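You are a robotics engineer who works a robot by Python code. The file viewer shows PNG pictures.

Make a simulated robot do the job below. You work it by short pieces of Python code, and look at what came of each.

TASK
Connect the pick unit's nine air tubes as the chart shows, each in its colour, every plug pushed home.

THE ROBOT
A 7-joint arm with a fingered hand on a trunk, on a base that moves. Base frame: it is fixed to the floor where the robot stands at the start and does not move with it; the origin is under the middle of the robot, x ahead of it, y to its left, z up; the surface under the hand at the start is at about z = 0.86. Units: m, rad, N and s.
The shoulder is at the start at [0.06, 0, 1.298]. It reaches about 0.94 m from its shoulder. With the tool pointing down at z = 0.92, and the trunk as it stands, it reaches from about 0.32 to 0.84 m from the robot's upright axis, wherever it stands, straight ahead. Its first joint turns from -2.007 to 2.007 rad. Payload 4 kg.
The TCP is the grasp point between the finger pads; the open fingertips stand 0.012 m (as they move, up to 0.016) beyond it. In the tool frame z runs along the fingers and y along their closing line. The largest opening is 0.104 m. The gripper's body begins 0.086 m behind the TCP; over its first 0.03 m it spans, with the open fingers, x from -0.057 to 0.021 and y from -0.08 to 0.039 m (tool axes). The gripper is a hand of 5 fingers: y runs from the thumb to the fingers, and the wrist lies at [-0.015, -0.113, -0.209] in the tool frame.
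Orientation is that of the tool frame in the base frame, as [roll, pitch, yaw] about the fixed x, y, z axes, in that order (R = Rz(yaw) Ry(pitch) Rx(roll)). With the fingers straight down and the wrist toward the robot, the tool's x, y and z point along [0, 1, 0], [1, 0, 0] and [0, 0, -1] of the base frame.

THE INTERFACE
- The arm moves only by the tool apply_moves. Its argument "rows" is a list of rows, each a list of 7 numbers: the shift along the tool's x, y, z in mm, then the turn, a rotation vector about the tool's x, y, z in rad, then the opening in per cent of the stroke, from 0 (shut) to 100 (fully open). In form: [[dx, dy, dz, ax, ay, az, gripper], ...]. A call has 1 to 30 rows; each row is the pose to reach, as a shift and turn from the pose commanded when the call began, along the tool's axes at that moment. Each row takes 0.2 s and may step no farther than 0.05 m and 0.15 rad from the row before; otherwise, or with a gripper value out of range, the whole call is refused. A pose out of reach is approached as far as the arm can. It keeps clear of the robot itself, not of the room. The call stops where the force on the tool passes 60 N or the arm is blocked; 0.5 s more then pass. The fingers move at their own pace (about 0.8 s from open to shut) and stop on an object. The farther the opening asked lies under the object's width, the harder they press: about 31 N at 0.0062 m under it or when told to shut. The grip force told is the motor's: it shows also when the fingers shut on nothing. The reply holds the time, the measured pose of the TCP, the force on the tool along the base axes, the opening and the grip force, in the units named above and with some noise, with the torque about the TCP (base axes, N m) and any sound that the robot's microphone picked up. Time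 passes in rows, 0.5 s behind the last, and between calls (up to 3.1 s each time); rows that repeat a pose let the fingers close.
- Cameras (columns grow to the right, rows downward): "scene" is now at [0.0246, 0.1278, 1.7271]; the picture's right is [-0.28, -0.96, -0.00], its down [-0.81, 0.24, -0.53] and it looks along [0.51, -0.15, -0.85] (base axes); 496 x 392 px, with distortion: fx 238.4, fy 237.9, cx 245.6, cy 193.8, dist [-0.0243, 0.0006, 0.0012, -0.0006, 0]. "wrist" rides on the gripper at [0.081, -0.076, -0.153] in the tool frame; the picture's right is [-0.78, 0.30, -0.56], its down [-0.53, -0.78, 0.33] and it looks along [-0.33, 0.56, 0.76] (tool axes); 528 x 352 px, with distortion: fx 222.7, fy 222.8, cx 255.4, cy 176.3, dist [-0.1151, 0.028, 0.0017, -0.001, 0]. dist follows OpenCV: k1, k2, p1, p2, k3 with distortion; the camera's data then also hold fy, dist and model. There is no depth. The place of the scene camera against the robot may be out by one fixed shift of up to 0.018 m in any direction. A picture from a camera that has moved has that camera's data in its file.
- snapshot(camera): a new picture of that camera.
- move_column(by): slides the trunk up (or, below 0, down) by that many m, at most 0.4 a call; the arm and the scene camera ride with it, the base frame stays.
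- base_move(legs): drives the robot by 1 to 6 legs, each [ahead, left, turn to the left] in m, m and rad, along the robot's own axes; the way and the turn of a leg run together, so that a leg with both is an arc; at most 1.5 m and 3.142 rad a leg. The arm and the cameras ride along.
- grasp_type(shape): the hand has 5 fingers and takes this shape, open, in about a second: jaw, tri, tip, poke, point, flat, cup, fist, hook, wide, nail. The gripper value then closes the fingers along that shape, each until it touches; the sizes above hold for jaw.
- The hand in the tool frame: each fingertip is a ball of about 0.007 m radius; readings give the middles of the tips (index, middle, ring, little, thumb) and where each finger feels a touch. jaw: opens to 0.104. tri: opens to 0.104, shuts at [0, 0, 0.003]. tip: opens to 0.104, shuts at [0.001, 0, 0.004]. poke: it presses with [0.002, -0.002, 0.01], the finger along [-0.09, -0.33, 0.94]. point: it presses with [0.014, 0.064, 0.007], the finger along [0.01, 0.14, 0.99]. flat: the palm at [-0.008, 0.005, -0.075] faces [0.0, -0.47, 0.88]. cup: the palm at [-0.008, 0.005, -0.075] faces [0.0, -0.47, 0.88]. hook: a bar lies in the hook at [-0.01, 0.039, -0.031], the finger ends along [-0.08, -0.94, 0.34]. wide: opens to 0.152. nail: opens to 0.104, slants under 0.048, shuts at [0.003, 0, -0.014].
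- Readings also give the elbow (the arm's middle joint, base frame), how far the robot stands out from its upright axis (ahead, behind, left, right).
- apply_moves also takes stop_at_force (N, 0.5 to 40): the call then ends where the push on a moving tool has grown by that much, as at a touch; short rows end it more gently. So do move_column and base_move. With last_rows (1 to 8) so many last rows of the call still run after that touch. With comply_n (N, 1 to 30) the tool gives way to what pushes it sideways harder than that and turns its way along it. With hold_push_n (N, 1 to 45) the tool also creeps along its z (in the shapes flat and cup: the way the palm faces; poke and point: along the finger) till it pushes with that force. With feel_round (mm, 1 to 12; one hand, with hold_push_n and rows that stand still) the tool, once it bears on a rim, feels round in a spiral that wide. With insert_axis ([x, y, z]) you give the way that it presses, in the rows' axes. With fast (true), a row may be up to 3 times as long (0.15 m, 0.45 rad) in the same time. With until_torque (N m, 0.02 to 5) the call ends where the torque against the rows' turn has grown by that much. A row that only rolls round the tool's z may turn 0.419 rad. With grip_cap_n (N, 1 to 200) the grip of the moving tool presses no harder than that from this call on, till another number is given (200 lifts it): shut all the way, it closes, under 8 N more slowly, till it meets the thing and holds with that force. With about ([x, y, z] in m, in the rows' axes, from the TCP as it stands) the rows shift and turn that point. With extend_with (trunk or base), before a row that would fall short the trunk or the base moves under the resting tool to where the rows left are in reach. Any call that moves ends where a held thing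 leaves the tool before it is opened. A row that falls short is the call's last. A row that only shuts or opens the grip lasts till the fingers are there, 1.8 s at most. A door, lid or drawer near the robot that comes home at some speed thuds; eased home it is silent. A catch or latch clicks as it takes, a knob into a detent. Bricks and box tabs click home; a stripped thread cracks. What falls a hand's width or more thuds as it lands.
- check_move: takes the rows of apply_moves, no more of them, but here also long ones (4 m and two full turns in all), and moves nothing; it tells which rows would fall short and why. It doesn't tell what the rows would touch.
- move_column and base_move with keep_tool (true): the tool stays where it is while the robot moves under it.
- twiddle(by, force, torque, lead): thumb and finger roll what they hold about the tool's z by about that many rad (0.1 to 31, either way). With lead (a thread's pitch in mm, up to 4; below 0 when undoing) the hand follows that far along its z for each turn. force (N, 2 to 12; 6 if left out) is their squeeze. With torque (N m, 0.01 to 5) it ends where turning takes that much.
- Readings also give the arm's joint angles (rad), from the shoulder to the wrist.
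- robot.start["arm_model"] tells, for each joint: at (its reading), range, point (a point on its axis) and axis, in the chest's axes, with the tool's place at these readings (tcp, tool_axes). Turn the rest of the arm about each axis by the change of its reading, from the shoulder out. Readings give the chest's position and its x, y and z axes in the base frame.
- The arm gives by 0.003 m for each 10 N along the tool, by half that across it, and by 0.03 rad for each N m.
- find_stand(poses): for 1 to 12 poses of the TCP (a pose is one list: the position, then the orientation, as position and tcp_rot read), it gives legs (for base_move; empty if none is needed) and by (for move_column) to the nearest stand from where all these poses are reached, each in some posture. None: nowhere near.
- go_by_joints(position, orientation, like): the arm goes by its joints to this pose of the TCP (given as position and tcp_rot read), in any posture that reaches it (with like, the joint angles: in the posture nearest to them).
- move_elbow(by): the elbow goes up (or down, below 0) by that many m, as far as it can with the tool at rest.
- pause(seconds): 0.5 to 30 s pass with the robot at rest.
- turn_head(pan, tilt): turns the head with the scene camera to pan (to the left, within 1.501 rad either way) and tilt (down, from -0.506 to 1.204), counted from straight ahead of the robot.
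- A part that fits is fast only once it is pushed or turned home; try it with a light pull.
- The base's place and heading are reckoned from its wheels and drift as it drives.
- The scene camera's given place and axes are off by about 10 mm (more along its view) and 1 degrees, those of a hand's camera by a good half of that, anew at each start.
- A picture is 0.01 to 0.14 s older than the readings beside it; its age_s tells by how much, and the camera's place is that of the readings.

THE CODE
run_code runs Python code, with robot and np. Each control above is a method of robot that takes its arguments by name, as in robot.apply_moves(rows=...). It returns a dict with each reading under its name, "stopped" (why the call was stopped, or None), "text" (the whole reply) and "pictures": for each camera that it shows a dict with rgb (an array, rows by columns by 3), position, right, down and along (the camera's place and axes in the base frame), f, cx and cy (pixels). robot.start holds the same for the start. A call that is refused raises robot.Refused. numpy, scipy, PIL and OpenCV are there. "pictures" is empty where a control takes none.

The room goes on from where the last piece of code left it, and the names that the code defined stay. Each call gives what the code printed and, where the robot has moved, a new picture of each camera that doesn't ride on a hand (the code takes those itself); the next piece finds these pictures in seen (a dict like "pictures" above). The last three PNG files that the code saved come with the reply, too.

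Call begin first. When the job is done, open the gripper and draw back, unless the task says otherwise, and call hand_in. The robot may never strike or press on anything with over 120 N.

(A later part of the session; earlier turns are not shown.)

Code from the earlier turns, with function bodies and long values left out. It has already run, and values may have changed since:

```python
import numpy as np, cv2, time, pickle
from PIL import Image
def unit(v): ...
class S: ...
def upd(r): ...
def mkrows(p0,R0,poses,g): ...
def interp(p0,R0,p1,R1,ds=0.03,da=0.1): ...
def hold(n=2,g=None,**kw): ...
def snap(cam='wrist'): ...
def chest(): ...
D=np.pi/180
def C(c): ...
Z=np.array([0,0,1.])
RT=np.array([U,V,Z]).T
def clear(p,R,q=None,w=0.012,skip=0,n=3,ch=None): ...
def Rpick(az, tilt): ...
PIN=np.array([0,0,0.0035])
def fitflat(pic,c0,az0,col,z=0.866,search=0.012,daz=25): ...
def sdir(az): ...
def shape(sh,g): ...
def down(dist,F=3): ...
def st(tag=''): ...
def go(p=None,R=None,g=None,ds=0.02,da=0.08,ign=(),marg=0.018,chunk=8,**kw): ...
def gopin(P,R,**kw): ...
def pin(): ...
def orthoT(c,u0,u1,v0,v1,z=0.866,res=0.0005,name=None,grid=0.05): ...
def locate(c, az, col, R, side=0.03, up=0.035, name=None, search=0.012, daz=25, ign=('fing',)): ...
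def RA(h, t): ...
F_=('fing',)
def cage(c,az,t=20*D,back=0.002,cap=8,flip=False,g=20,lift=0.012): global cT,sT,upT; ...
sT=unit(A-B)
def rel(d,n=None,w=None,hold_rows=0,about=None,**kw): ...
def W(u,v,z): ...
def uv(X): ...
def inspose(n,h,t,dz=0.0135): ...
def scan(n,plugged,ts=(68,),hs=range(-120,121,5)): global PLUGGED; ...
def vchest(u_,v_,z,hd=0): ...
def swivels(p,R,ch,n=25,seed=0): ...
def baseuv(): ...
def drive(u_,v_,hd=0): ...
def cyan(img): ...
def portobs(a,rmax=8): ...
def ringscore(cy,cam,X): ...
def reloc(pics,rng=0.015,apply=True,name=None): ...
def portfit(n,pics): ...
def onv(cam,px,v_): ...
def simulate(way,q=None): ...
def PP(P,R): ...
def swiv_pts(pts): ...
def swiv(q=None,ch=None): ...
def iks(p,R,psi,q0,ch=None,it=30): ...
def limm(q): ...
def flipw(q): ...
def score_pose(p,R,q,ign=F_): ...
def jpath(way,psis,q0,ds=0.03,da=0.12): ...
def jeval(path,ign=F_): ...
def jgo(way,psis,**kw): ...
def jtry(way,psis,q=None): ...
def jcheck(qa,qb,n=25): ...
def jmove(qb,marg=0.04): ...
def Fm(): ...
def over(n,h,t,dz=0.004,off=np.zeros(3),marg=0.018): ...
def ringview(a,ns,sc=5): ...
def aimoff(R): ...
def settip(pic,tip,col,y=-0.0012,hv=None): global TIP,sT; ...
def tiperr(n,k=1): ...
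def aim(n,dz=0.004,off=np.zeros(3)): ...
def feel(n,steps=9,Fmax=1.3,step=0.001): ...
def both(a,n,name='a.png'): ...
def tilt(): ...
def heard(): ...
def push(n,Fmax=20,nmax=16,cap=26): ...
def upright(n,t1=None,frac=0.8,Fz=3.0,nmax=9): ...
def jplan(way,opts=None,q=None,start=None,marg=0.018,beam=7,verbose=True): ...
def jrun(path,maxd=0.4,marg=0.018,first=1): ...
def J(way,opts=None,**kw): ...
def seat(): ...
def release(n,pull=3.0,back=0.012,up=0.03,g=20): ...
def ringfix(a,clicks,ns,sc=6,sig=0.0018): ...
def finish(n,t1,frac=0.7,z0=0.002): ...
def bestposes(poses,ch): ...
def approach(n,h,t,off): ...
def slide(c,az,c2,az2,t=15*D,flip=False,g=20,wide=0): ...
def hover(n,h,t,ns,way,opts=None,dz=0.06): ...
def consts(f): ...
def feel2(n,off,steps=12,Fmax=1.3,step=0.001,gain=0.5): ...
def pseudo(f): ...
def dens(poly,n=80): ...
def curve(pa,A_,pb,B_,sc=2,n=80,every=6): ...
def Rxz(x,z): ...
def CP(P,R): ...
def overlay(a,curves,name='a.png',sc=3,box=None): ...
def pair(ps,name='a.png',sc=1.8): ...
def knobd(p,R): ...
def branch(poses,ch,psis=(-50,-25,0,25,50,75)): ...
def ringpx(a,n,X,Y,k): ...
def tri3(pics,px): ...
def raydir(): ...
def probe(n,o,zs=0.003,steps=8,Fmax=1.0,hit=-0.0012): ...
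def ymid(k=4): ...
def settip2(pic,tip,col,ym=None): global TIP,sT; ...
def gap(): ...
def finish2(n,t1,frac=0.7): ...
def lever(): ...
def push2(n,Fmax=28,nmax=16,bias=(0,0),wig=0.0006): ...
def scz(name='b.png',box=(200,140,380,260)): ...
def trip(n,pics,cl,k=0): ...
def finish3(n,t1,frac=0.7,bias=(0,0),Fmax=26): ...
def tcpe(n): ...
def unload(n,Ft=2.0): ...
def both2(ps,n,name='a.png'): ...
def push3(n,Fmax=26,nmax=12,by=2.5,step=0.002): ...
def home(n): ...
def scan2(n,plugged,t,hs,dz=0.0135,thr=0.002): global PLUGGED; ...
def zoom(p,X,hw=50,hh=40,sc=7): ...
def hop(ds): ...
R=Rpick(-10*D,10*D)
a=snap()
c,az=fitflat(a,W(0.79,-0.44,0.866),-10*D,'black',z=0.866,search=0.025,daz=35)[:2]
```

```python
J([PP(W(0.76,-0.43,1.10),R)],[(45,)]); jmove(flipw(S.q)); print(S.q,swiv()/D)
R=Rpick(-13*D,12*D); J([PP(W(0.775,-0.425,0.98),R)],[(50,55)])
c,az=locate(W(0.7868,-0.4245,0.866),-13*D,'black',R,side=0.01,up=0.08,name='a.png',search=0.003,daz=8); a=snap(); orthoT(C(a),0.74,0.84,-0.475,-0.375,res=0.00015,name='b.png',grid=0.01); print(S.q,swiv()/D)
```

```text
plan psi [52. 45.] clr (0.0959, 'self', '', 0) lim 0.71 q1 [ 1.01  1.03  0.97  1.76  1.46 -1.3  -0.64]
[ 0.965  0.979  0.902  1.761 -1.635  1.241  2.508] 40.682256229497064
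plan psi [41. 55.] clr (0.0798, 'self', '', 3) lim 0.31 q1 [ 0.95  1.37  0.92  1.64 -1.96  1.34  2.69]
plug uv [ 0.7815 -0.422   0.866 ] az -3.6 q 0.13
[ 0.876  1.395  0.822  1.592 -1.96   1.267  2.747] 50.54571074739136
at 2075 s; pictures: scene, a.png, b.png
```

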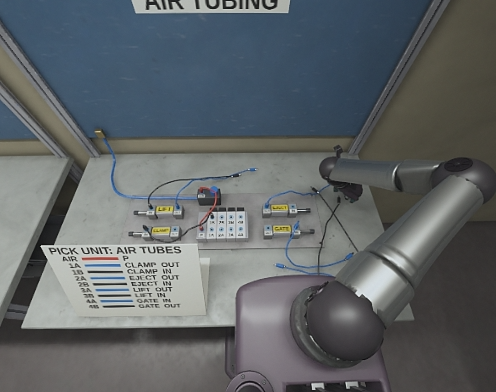

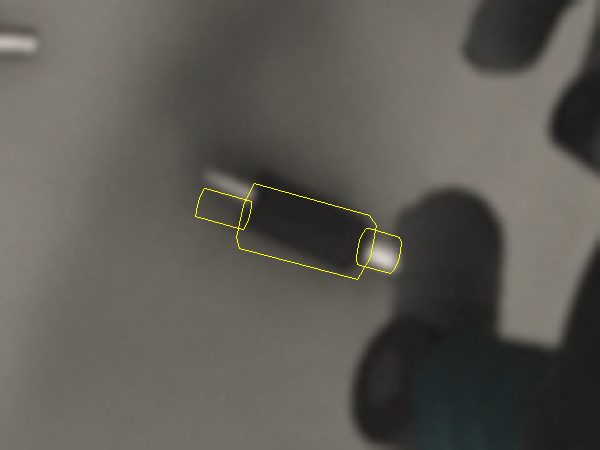

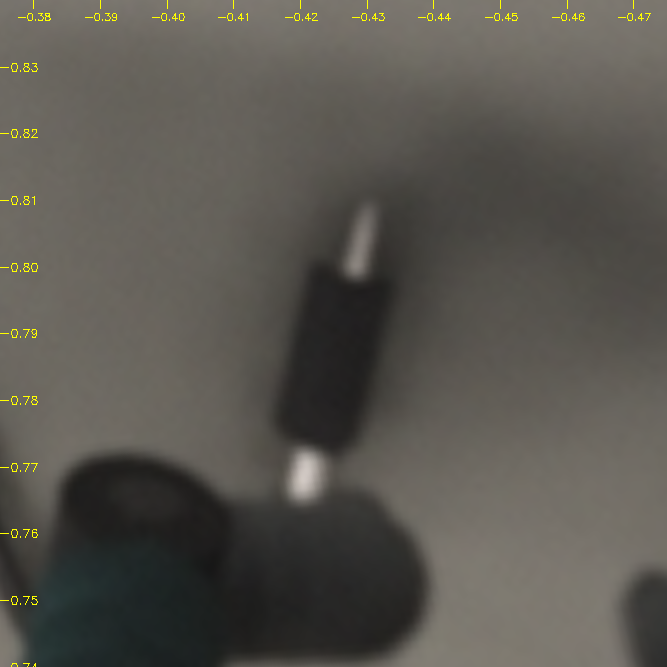

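```python
c=W(0.7862,-0.425,0.866); az=-13*D
cage(c,az,t=14*D,back=0.003); seat(); hold(1,0,grip_cap_n=22); gopin(pin()+Z*0.04,S.R,ign=F_,ds=0.012); hold(1); st(); b=snap(); print(S.q)
J([PP(W(0.77,-0.40,0.98),Rpick(-45*D,-8*D)),PP(W(0.75,-0.32,1.02),Rpick(-88*D,-35*D)),PP(W(0.73,-0.225,1.04),RA(70*D,45*D))],[(40,50),(30,40),(25,35)]); hold(3); st(); v1=snap(); both2([b,v1],'EI'); pair([v1],'c.png'); scz(box=(230,150,410,300)); print(S.q,swiv()/D)
```

```text
down: z 0.8533 stopped [[-0.002, 0.0142, -0.0064], None, None, None, [-0.0022, -0.0199, -0.0068]]
  pin z 0.8682913576713714 [None, None, None, None, [-0.0018, -0.0196, -0.007]]
shut uv [ 0.784  -0.4221  0.8531] F [-0.33, 0.32, 2.63] w 0.0083 gf 5.6 touch [[0.0021, 0.0073, -0.0116], None, None, None, [0.0012, -0.0083, -0.0137]] stop None
up uv [ 0.7823 -0.4219  0.8638] F [0.33, -0.02, -0.03] w 0.0081 gf 7.9 touch [[0.0034, 0.0061, -0.0116], None, None, None, [0.0016, -0.0081, -0.0134]] stop None
seated uv [ 0.7823 -0.4219  0.8638] F [0.03, -0.01, -0.15] w 0.0056 gf 6.8 touch [[0.0023, 0.0046, -0.0098], None, None, None, [0.0034, -0.009, -0.0111]] stop None
 uv [ 0.7832 -0.4226  0.9061] F [-0.03, 0.15, 0.28] w 0.0051 gf 9.8 touch [[0.0037, 0.004, -0.01], None, None, None, [0.0054, -0.008, -0.0101]] stop None
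[ 0.852  1.459  0.777  1.552 -2.03   1.227  2.819]
plan psi [50. 50. 30. 25.] clr (0.0689, 'self', '', 0) lim 0.23 q1 [0.7  1.19 0.46 1.35 0.19 1.42 2.78]
 uv [ 0.7346 -0.214   1.0329] F [-0.37, 0.1, -0.23] w 0.0044 gf 9.4 touch [[0.0034, 0.0044, -0.008], None, None, None, [0.0064, -0.0081, -0.0103]] stop None
[0.7   1.18  0.463 1.363 0.188 1.408 2.773] 25.093232336292047
at 2102 s; pictures: scene, a.png, c.png, b.png
```

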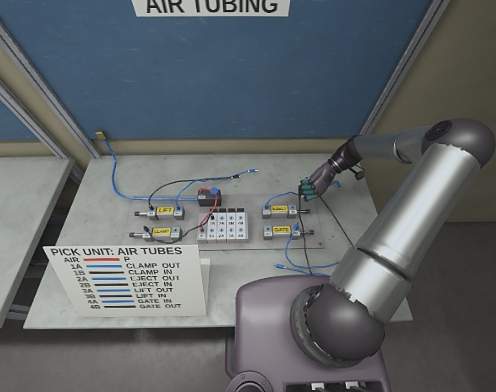

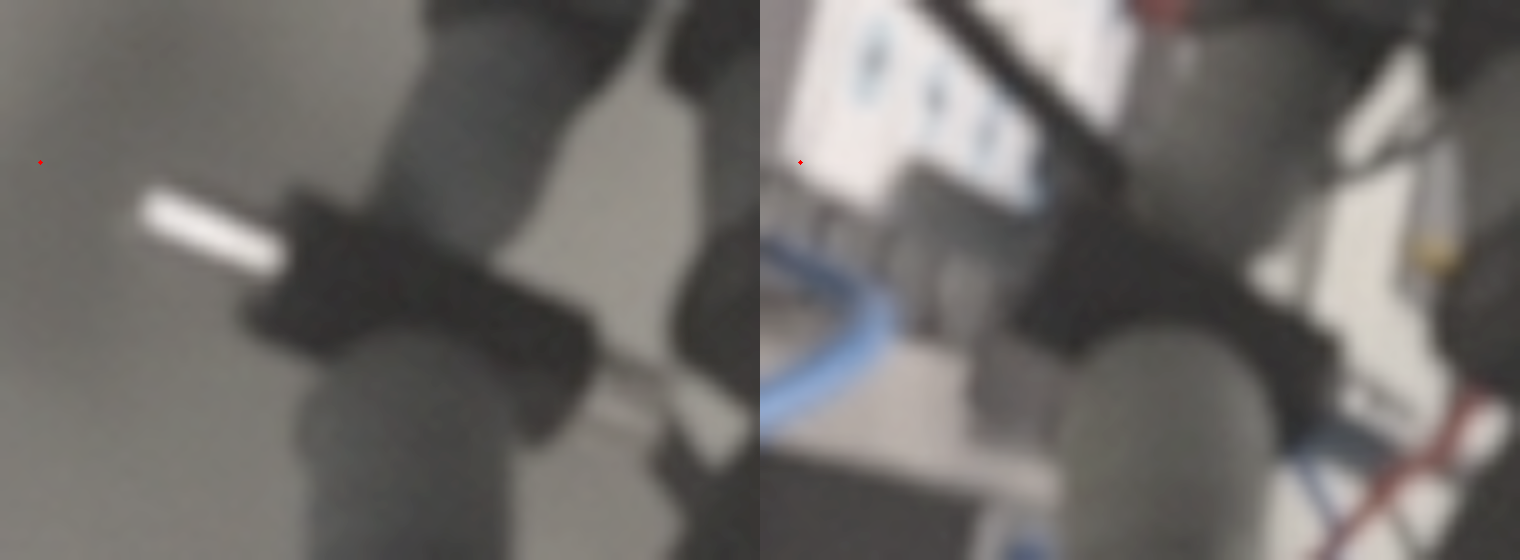

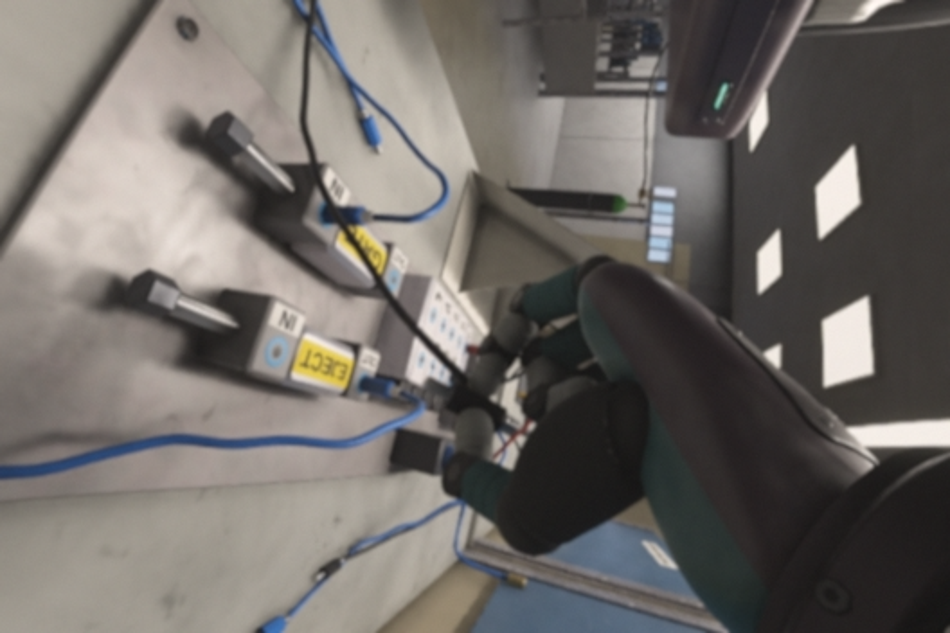

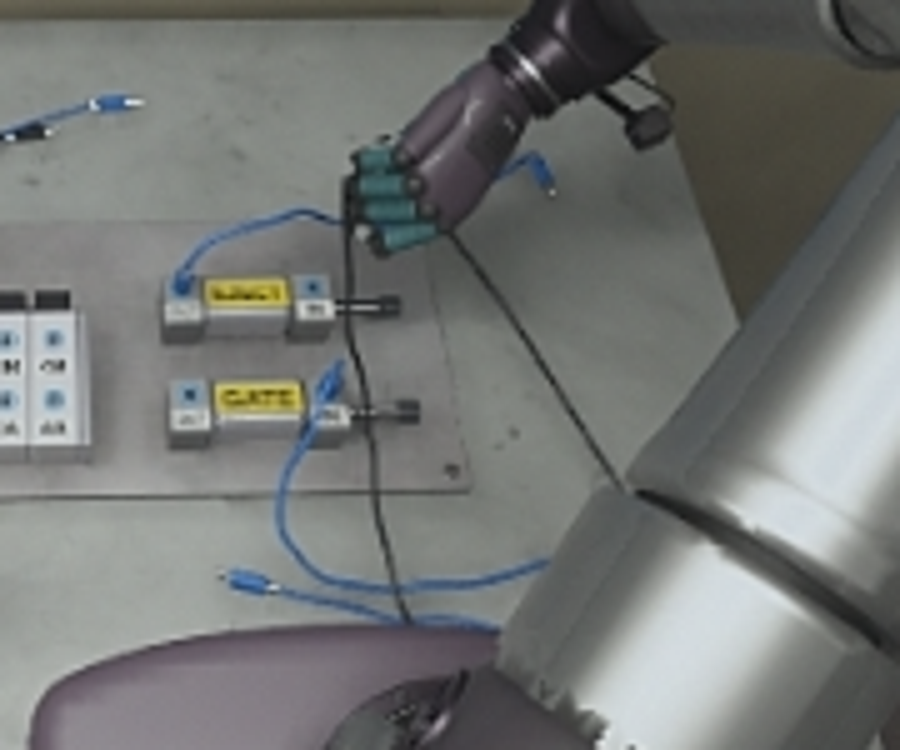

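```python
ns=['EI','GO']; S.n='EI'
a=hover('EI',66,72,ns,[],[(20,25,30)],dz=0.07); v2=a
Image.fromarray(np.vstack([ringview(v,ns,6) for v in (v1,v2)])).save('c.png'); pair([v2],'b.png')
```

```text
plan psi [25. 30.] clr (0.0606, 'self', '', 3) lim 0.33 q1 [0.81 1.49 0.47 1.22 0.35 1.52 2.37]
 uv [ 0.7288 -0.2033  0.9841] F [0.33, -0.02, -0.02] w 0.0042 gf 10.7 touch [[0.004, 0.0039, -0.0086], None, None, None, [0.0046, -0.008, -0.0089]] stop None
[(0.0407, 'plugGI', 'h6'), (0.0632, 'eject', 'h3'), (0.0665, 'gate', 'h6')] 33
at 2104 s; pictures: scene, a.png, c.png, b.png
```

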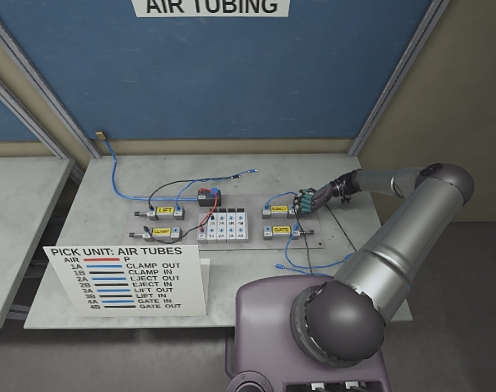

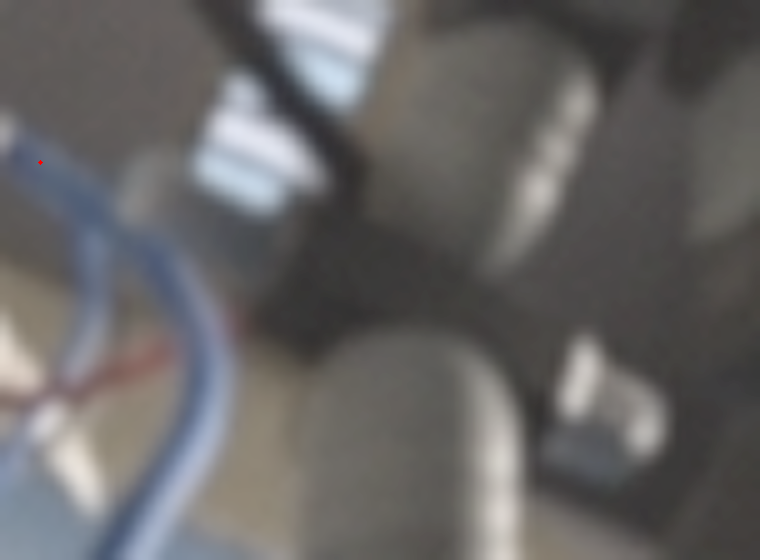

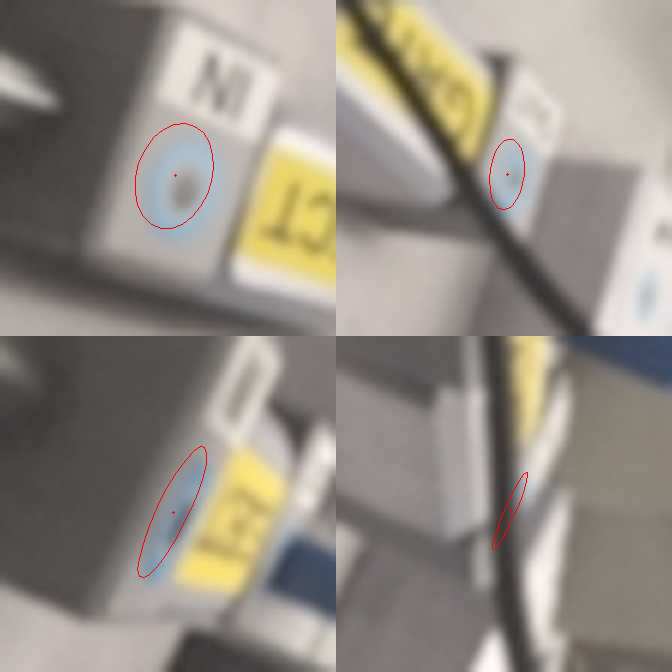

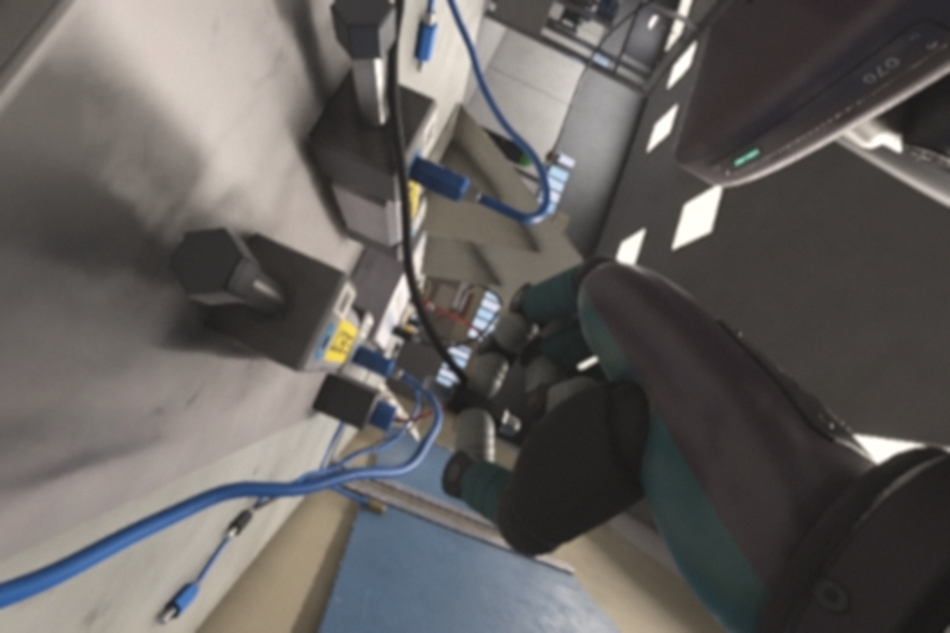

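```python
o3=trip('EI',[v1,v2],[(184,191),(179,184)]); settip2(v2,(126,183),(645,455))
off=o3*[1,1,0]; th=np.degrees(np.arctan2(sT[0],sT[2])); t=float(np.clip(th,70,75))
a=approach('EI',66,t,off); ok,a=probe('EI',off,zs=0.005,steps=11,hit=o3[2]-0.002); both(a,'EI'); print(ok,clear(S.p,S.R,S.q))
```

```text
EI off [1.3 2.8 0.4] [array([ 0.3, -0.6]), array([-0.5,  0.7])]
ym -0.0029 TIP [ 0.0275 -0.0026 -0.006 ] theta 81.5 len 0.047 axis z -0.0097
[(0.0205, 'plugGI', 'h6'), (0.0226, 'table', 'h58'), (0.0253, 'eject', 'h3')]
aim err [-0.  -0.6 -0.8] F0 [0.16 0.11 0.36]
  feel cmd 4.0 [0.1 0.5 3.3] F [0.6 0.  0. ] gf 11.3 w 0.0042
  feel cmd 3.0 [-1.5 -0.6  2. ] F [-0.2 -0.2  0. ] gf 11.4 w 0.0042
  feel cmd 2.0 [-0.7 -0.7  2.5] F [-0.  -0.1  0. ] gf 11.2 w 0.0042
  feel cmd 1.0 [0.1 1.5 0.3] F [0.  0.1 0. ] gf 11.2 w 0.0042
  feel cmd 0.0 [-0.   1.1  0. ] F [0.2 0.3 1.1] gf 11.2 w 0.0042
False [(0.0151, 'table', 'h58'), (0.0171, 'plugGI', 'h6'), (0.0182, 'eject', 'h3')]
at 2116 s; pictures: scene, b.png, a.png
```

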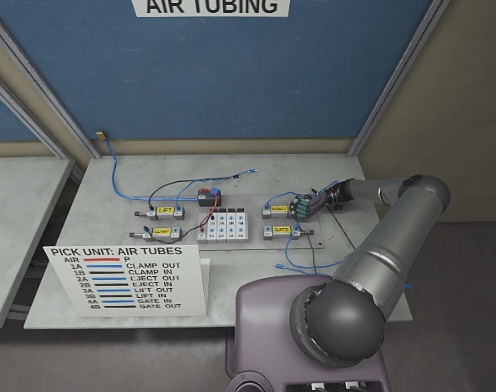

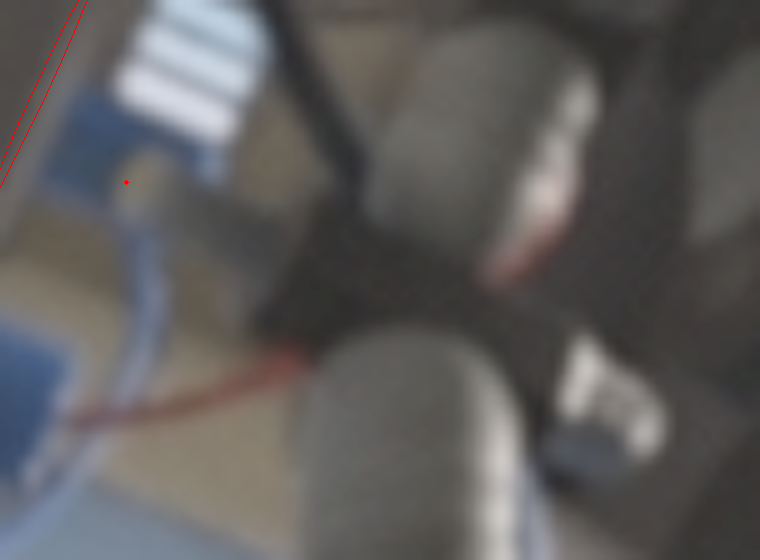

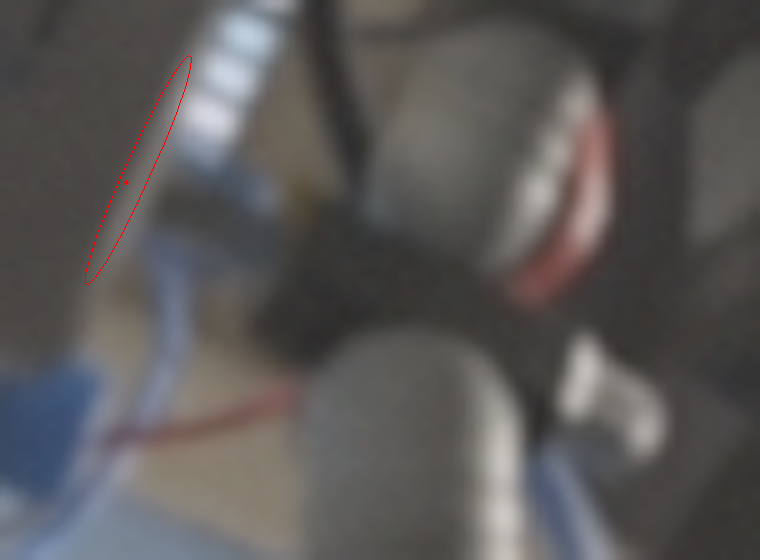

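```python
def search(n,off,ds,hit,zs=0.003):
    for d in ds:
        rel(Z*0.004); hold(1); o=off+raydir()*d; print('try',d); ok,a=probe(n,o,zs=zs+max(0,hit+0.002),steps=9,hit=hit)
        if ok: break
    return ok,a,o
ok,a,o=search('EI',off,(-0.002,),hit=-0.0016); both(a,'EI'); print(ok)
```

```text
try -0.002
aim err [ 0.1  0.4 -0.1] F0 [-0.05 -0.42 -0.16]
  feel cmd 2.4 [-0.  -0.7  2.3] F [ 0.2 -0.2  0.2] gf 10.3 w 0.0042
  feel cmd 1.4 [1.5 0.3 2.3] F [-0.3  0.   0.1] gf 10.4 w 0.0042
  feel cmd 0.4 [ 0.5 -0.6  1.3] F [0.2 0.  0.7] gf 11.1 w 0.0042
  feel cmd -0.6 [-0.3  0.4  0.1] F [-0.1 -0.2  0. ] gf 10.2 w 0.0042
  feel cmd -1.6 [-0.  -0.6 -0.5] F [ 0.1 -0.2  0.1] gf 10.5 w 0.0042
  feel cmd -2.6 [ 0.3 -0.2 -1.8] F [1.  0.2 1.1] gf 10.8 w 0.0045
True
at 2127 s; pictures: scene, a.png
```

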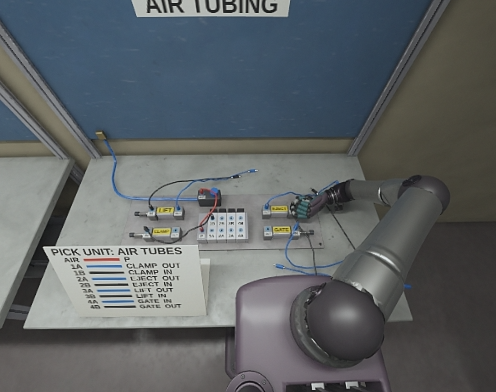

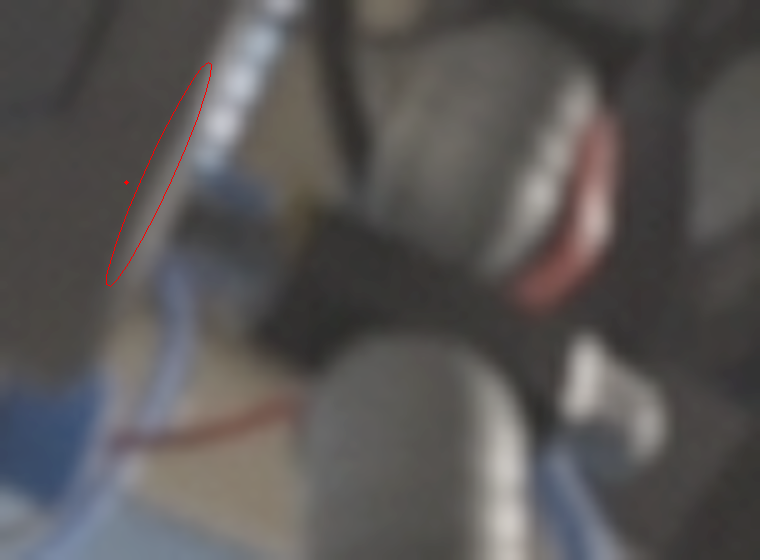

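```python
def finish4(n,t1,frac=0.6,by=2.5):
    upright(n,t1,frac=frac); F=Fm()
    if F[2]>6 or gap()<0.0175 or np.hypot(*F[:2])>6: print('not pushing',F,gap()); return False
    hold(2,0,grip_cap_n=32); ok=push3(n,Fmax=21,by=by)
    print('  clr',clear(S.p,S.R,S.q,n=2))
    if ok: home(n)
    else: print('NO SNAP')
    return ok
ok=finish4('EI',70); a=snap(); both(a,'EI'); print(ok)
```

```text
upright by [-0.9 -1.3  0. ] tilt 75.1
  up [ 0.6 -1.2 -2.3] F [0.4 0.8 1.4] gf 4.0 w 0.0037 t 72.5
  up [-0.5 -1.8 -3.5] F [1.4 0.6 2.4] gf 10.2 w 0.0033 t 70.3
  push [ 2.9 13.  20.4] F [2.1 0.1 2.2] Fy -1.9 thumb x 0.0023 idx 0.004 []
  push [ 3.2 12.5 19.1] F [-0.3  0.2  5.3] Fy 0.3 thumb x 0.0023 idx 0.0039 []
  push [ 3.8 12.8 16.6] F [-2.4  0.4  9.1] Fy 2.4 thumb x 0.0023 idx 0.0039 []
  push [ 3.5 12.7 16.1] F [-1.   0.5 12.5] Fy 1.1 thumb x 0.0006 idx 0.0039 []
  push [ 4.1 12.3 16.6] F [-2.5  0.7 16.8] Fy 2.5 thumb x 0.0006 idx 0.0044 []
  push [ 2.8 11.9 15.5] F [-2.7  0.2 19.7] Fy 2.6 thumb x 0.0001 idx 0.0044 []
  push [ 2.7 11.9 12.7] F [-2.5 -0.1 22.7] Fy 2.2 thumb x -0.0015 idx 0.0044 []
  clr [(0.0066, 'eject', 'h2'), (0.0161, 'gate', 'h6')]
NO SNAP
False
at 2135 s; pictures: scene, a.png
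```

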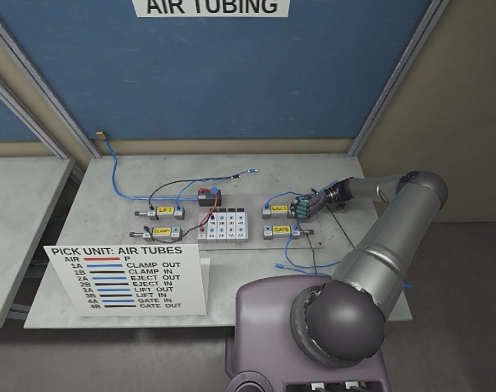

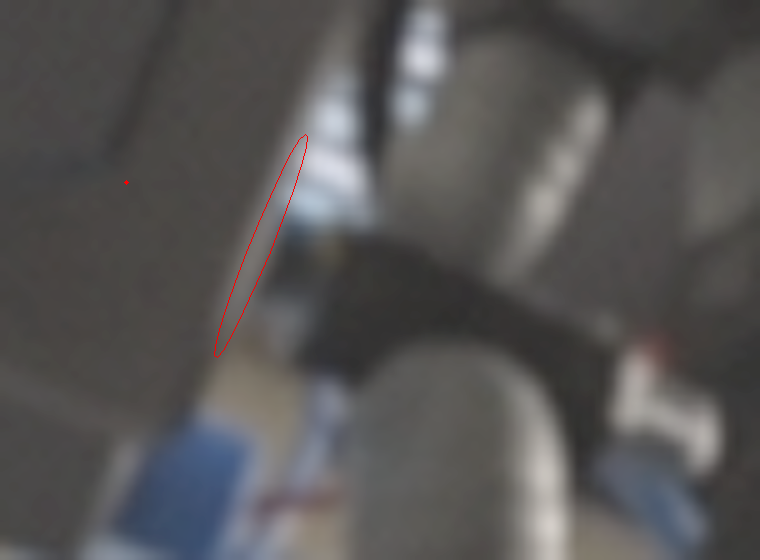

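```python
def regrip(n,up=0.004):
    unload(n); hold(5,11); hold(2); st('loose'); b=snap()
    F=Fm(); rel(Z*up+np.r_[np.clip(F[:2]*0.001,-0.0015,0.0015),0],n=2,hold_rows=3); print(tcpe(n),(Fm()@RT).round(1))
    hold(6,0,grip_cap_n=10); hold(3,0,grip_cap_n=32); hold(2); F=Fm(); print('shut',tcpe(n),(F@RT).round(1),S.r['fingertips'][0],S.r['fingertips'][4]); return b
b=regrip('EI',0.005); b2=snap(); ok=push3('EI',Fmax=24); a=snap(); both2([b,b2,a],'EI'); print(ok,clear(S.p,S.R,S.q))
```

```text
unl [ 2.5 11.9 12.8] [-0.6  0.9 16.3]
  unl [ 2.5 11.9 13.1] [-0.5 -0.3  7.8]
  unl [ 2.7 12.2 13.7] [0.7 1.2 4.1]
  unl [ 2.7 12.3 14.6] [ 0.  -0.3  1.4]
loose uv [ 0.73   -0.2004  0.9284] F [0.47, -0.58, 1.5] w 0.012 gf 0.0 touch None stop None
[ 4.1 12.1 19.2] [-0.1 -0.5  0.2]
shut [ 4.7 12.4 19.5] [ 1.8 -0.1  0.4] [0.0049, 0.0099, -0.0121] [0.0022, -0.0112, -0.0139]
  push [ 5.7 12.5 19.2] F [ 1.6 -1.3  0.9] Fy -2.0 thumb x 0.0022 idx 0.0049 []
  push [ 5.9 12.4 19. ] F [0.8 0.4 7. ] Fy -0.6 thumb x 0.0022 idx 0.0049 []
  push [ 5.4 11.1 18. ] F [-1.   1.7 10.4] Fy 1.6 thumb x 0.0022 idx 0.0034 []
  push [ 5.5 12.1 17. ] F [-2.1  0.8 13.8] Fy 2.3 thumb x 0.0009 idx 0.0034 []
  push [ 6.5 12.4 16.1] F [-2.5 -0.  16.2] Fy 2.2 thumb x 0.0009 idx 0.0034 []
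  push [ 5.5 11.2 11.6] F [-3.2  0.6 14.4] Fy 3.2 thumb x 0.0009 idx 0.0034 ['heard: snap']
True [(0.0056, 'eject', 'h3'), (0.0159, 'table', 'h58'), (0.0176, 'gate', 'h6')]
at 2150 s; pictures: scene, a.png
```

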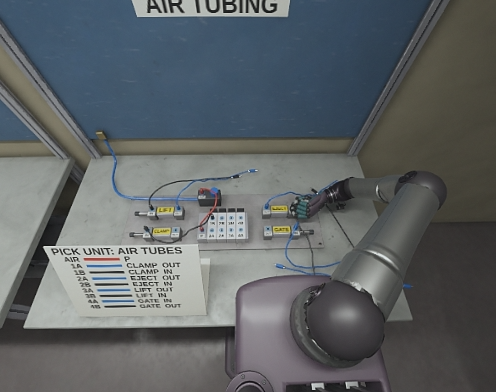

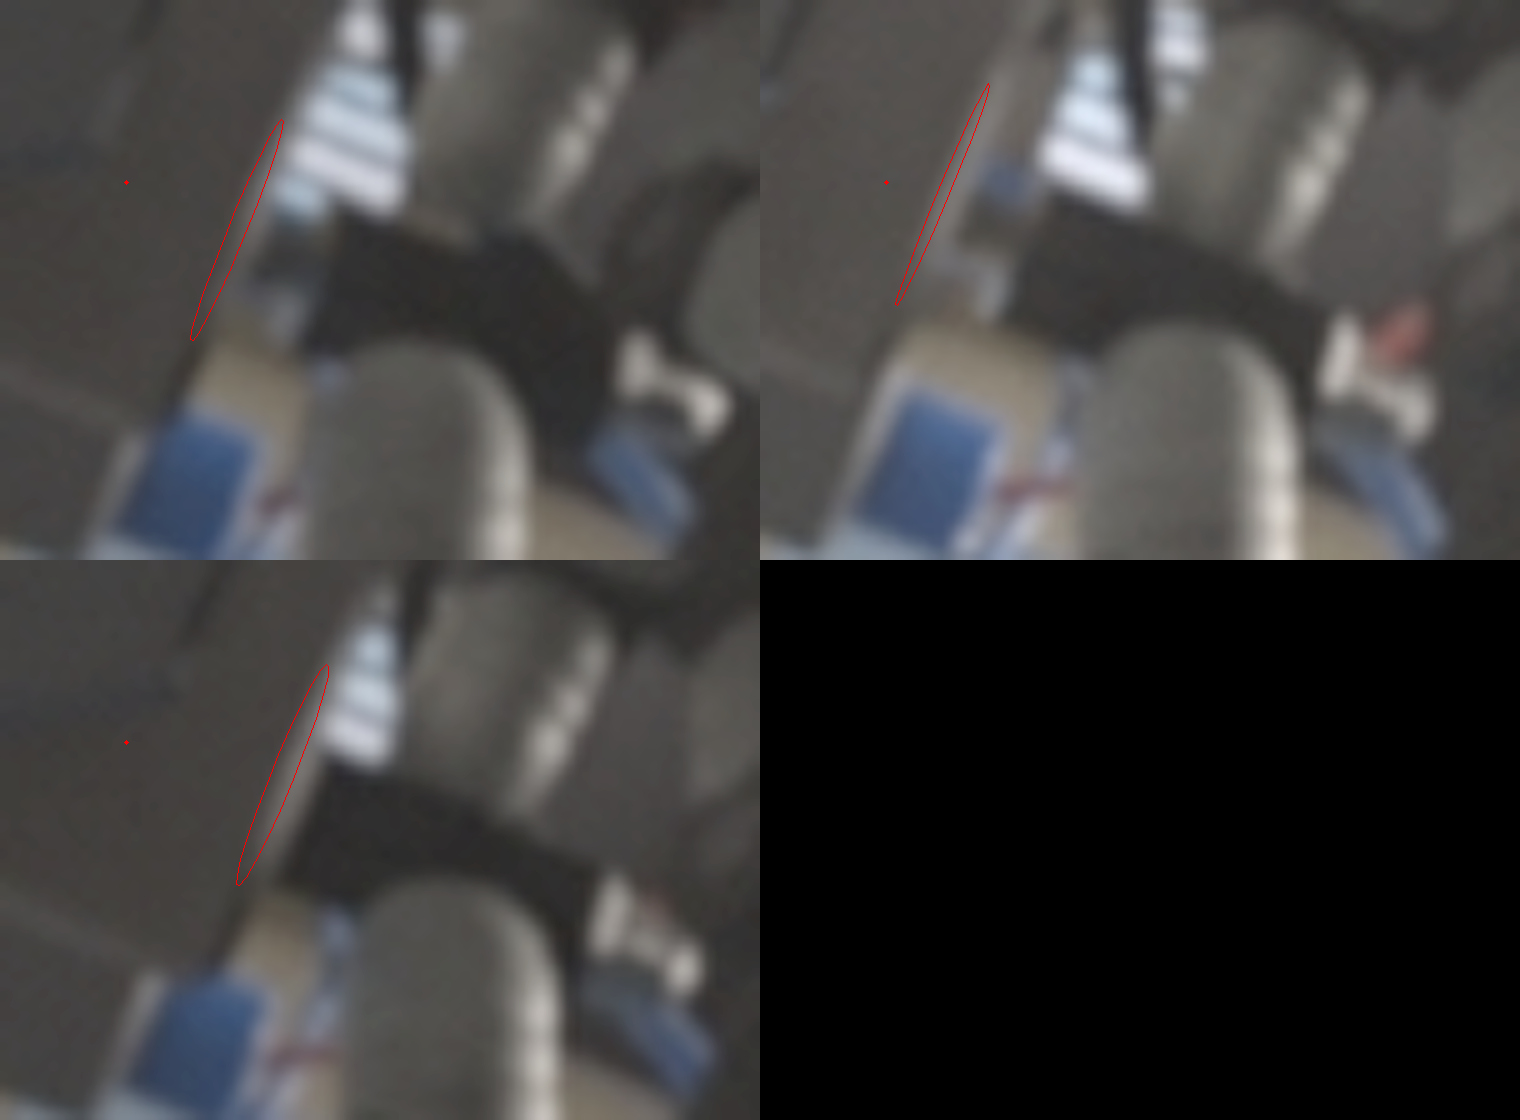

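```python
home('EI'); ok=release('EI',back=0.036,up=0.025,g=25); print(ok); hh=unit(S.R[:,2]*[1,1,0]); go(S.p-hh*0.03+Z*0.03,S.R,ds=0.008,ign=F_,marg=0.012); hold(1); st(); a=snap(); pair([a]); print(S.q)
J([PP(W(0.71,-0.30,1.12),RA(60*D,45*D))],[(25,35)]); drive(0.04,-0.10); scz(box=(240,120,420,270))
```

```text
pull [ 0.27  0.83 -4.57] steps 3 tip [ 2.6 -4.9 -9.9]
released uv [ 0.7157 -0.2327  0.953 ] F [-0.2, -0.2, 0.7] w 0.0261 gf 0.0 touch None stop None
True
 uv [ 0.7039 -0.262   0.9828] F [-0.44, -0.13, 0.21] w 0.0261 gf 0.2 touch None stop None
[0.895 1.463 0.428 1.196 0.288 1.604 2.349]
plan psi [27. 25.] clr (0.0852, 'self', '', 0) lim 0.16 q1 [0.92 1.01 0.52 1.43 0.22 1.51 2.84]
base (array([ 0.0461, -0.0979]), np.float64(0.0002238706530703627)) None
at 2164 s; pictures: scene, a.png, b.png
```

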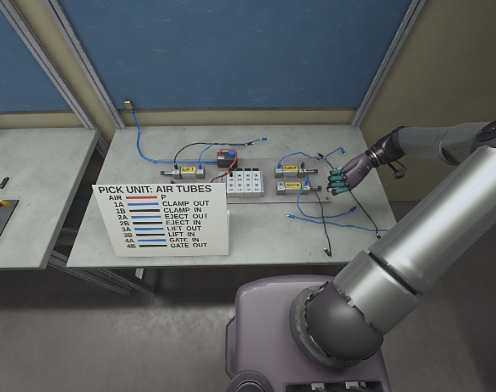

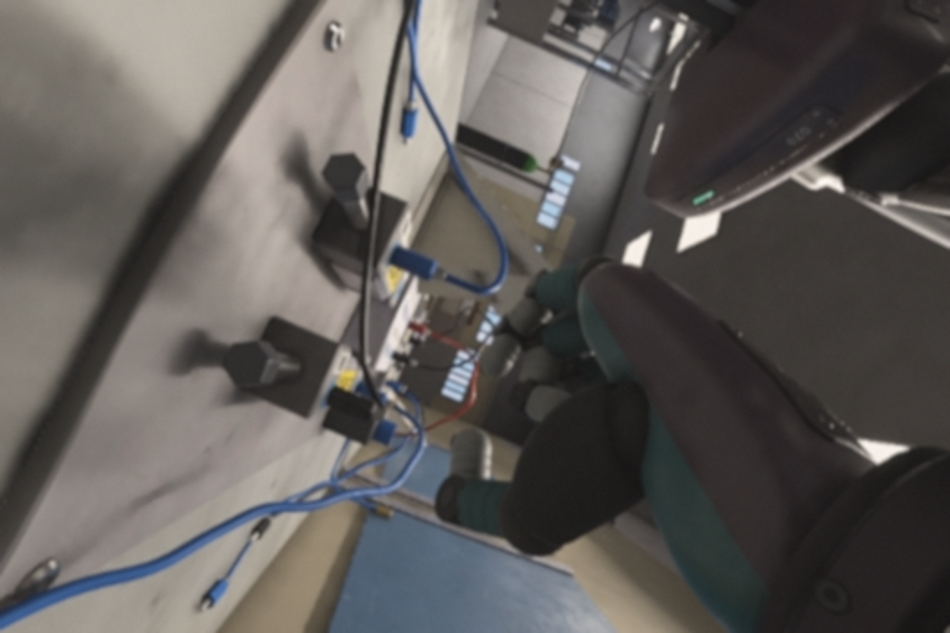

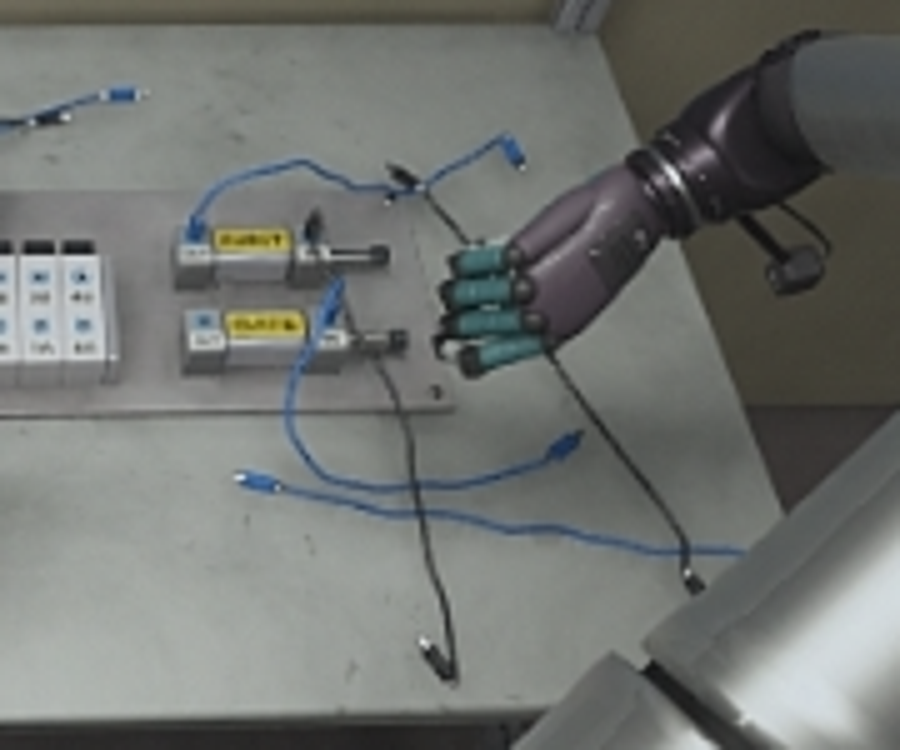

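```python
J([PP(W(0.50,-0.30,1.14),RA(40*D,45*D))],[(0,10)]); jmove(flipw(S.q)); print(S.q,swiv()/D); shape('tip',18)
J([PP(W(0.46,-0.28,1.10),Rpick(150*D,0)),PP(W(0.40,-0.28,1.04),Rpick(80*D,0)),PP(W(0.365,-0.28,0.98),Rpick(40*D,0))]); hold(2); a=snap(); orthoT(C(a),0.31,0.47,-0.36,-0.2,res=0.00025,name='b.png',grid=0.02); print(S.q,swiv()/D)
```

```text
plan psi [21. 10.] clr (0.1443, 'self', '', 0) lim 0.21 q1 [0.92 0.91 0.22 1.44 0.54 1.5  2.78]
[ 0.866  0.899  0.14   1.445 -2.555 -1.525 -0.4  ] 6.285807200808617
Traceback (most recent call last):
  File "code215", line 3, in <module>
    J([PP(W(0.46,-0.28,1.10),Rpick(150*D,0)),PP(W(0.40,-0.28,1.04),Rpick(80*D,0)),PP(W(0.365,-0.28,0.98),Rpick(40*D,0))]); hold(2); a=snap(); orthoT(C(a),0.31,0.47,-0.36,-0.2,res=0.00025,name='b.png',grid=0.02); print(S.q,swiv()/D)
    ~^^^^^^^^^^^^^^^^^^^^^^^^^^^^^^^^^^^^^^^^^^^^^^^^^^^^^^^^^^^^^^^^^^^^^^^^^^^^^^^^^^^^^^^^^^^^^^^^^^^^^^^^^^^^^^^^^^^^
Unsafe: no way to waypoint 2: [(-25, (0.0139, 'self', '')), (0, (0.0139, 'self', '')), (20, (0.0139, 'self', '')), (40, (0.0067, 'self', '')), (60, (-0.0129, 'self', '')), (80, (-0.0282, 'self', '')), (-25, (0.0139, 'self', '')), (0, (0.0139, 'self', '')), (20, (0.0139, 'self', '')), (40, (0.0066, 'self', '')), (60, (-0.0129, 'self', '')), (80, (-0.0282, 'self', ''))]
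at 2174 s; pictures: scene
```

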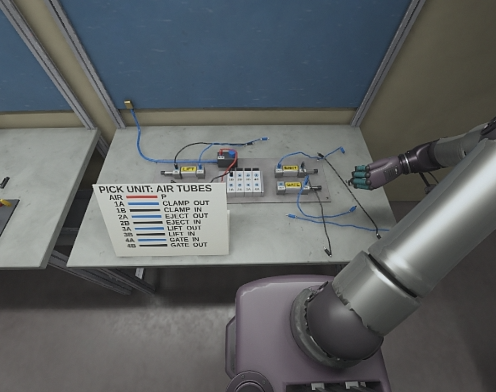

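```python
drive(-0.04,-0.10)
J([PP(W(0.42,-0.28,1.10),Rpick(150*D,0)),PP(W(0.40,-0.28,1.04),Rpick(80*D,0)),PP(W(0.365,-0.28,0.98),Rpick(40*D,0))]); hold(2); a=snap(); orthoT(C(a),0.31,0.47,-0.36,-0.2,res=0.00025,name='b.png',grid=0.02); print(S.q,swiv()/D)
```

```text
base (array([-0.0423, -0.1002]), np.float64(-0.0007761293469296382)) None
plan psi [  6. -25. -25. -25.] clr (0.0939, 'self', '', 22) lim 0.37 q1 [-0.07  1.03 -0.46  2.21  0.11 -0.53  0.68]
[-0.073  1.026 -0.463  2.213  0.098 -0.534  0.695] -25.3900293124891
at 2188 s; pictures: scene, b.png
```

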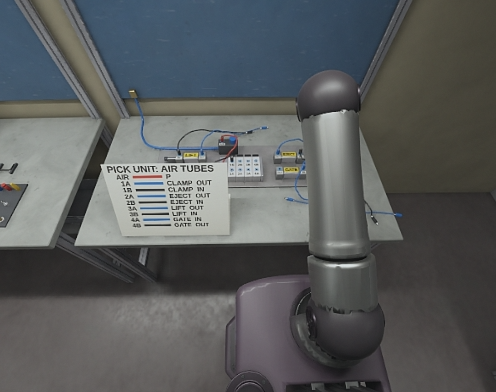

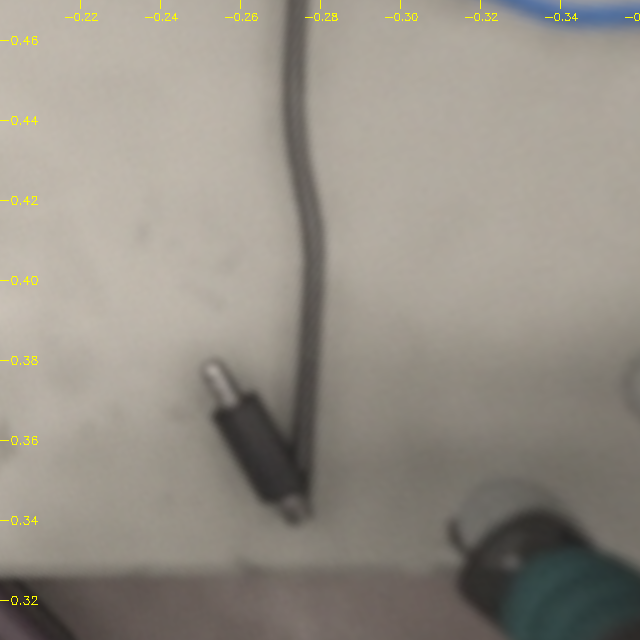

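```python
def vdrag(c,az,c2,az2,flip=False,t=3*D):
    f=np.pi if flip else 0; shape('tip',2); hold(1,2,grip_cap_n=4); R=Rpick(az+f,t)
    gopin(c+Z*0.035,R,ign=F_); gopin(c+Z*0.018,R,ign=F_); down(0.014,2.0); st('on')
    P=np.r_[c2[:2],pin()[2]]; R2=Rpick(az2+f,t)
    rows=interp(S.p,S.R,P-R2@PIN,R2,0.004,0.06)
    for i in range(0,len(rows),30): upd(robot.apply_moves(rows=mkrows(S.p,S.R,rows[i:i+30],S.g),hold_push_n=2.5))
    st('dragged'); hold(3,14)
    for k in range(2):
        try: rel(Z*0.02,n=3)
        except Exception as e: print(e)
vdrag(W(0.3575,-0.2645,0.866)+sdir(31*D)*0.004,31*D,W(0.362,-0.215,0.866),105*D)
gopin(W(0.362,-0.235,0.96),Rpick(105*D,8*D),ign=F_); hold(2); a=snap(); orthoT(C(a),0.31,0.47,-0.32,-0.16,res=0.00025,name='b.png',grid=0.02)
```

```text
down: z 0.8812 stopped [None, None, None, None, [-0.0009, -0.0057, 0.009]]
on uv [ 0.3608 -0.2621  0.8812] F [-0.4, 0.5, 1.8] w 0.0019 gf 0.0 touch [None, None, None, None, [-0.0009, -0.0057, 0.009]] stop stopped in row 7: the force on the tool changed by as much as was asked; the commanded pose now lies on the row's line, as far along as the tool got
dragged uv [ 0.3623 -0.2158  0.8724] F [0.5, -1.0, 3.4] w 0.0022 gf 0.0 touch [[0.0046, 0.0108, 0.012], None, None, None, [0.0025, -0.0123, 0.0113]] stop None
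at 2205 s; pictures: scene, b.png
```

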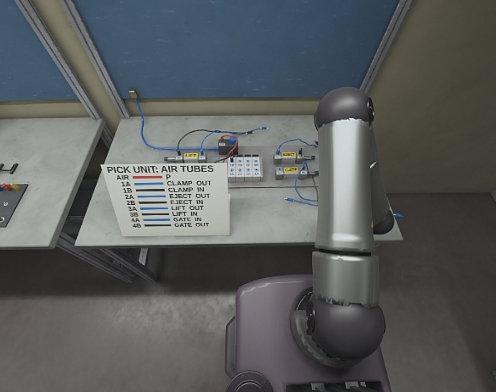

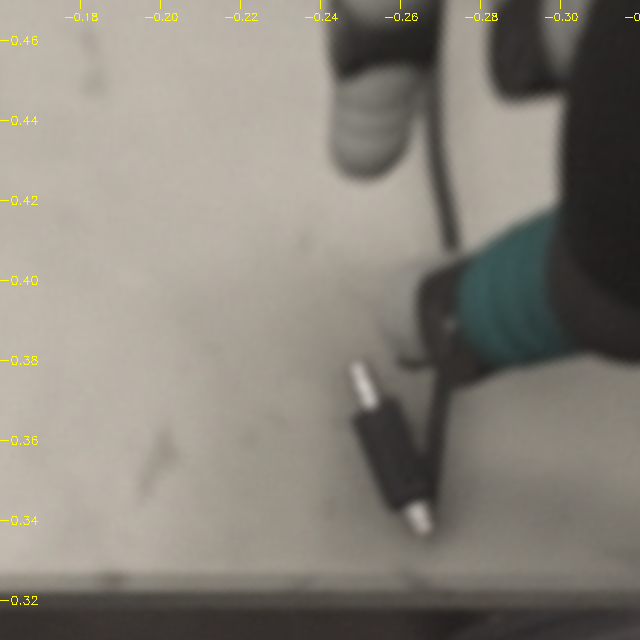

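```python
hold(3,1,grip_cap_n=4); R=Rpick(95*D,3*D); P0_=W(0.385,-0.2605,0.866)
gopin(P0_+Z*0.035,R,ign=F_); gopin(P0_+Z*0.017,R,ign=F_); down(0.016,2.0); st('on'); z=pin()[2]+0.0012; b=snap()
for u_,v_ in ((0.379,-0.245),(0.370,-0.23),(0.360,-0.218)): gopin(W(u_,v_,z),R,ign=F_,ds=0.005); st()
rel(Z*0.02,n=3); hold(2,18); gopin(W(0.355,-0.265,0.96),Rpick(95*D,8*D),ign=F_); hold(2); a=snap(); orthoT(C(a),0.31,0.47,-0.32,-0.16,res=0.00025,name='b.png',grid=0.02); both(b,'EI')
```

```text
down: z 0.8726 no touch None
on uv [ 0.3876 -0.2607  0.8726] F [0.1, 0.6, -0.7] w 0.0 gf 3.5 touch None stop None
 uv [ 0.3785 -0.2456  0.8742] F [-0.2, 0.6, 0.1] w 0.0 gf 3.5 touch None stop None
 uv [ 0.3712 -0.2317  0.8736] F [-0.1, 0.8, -0.1] w 0.0 gf 4.1 touch None stop None
 uv [ 0.3583 -0.2165  0.8737] F [-0.1, 0.7, 1.3] w 0.0 gf 4.4 touch None stop None
at 2220 s; pictures: scene, b.png, a.png
```

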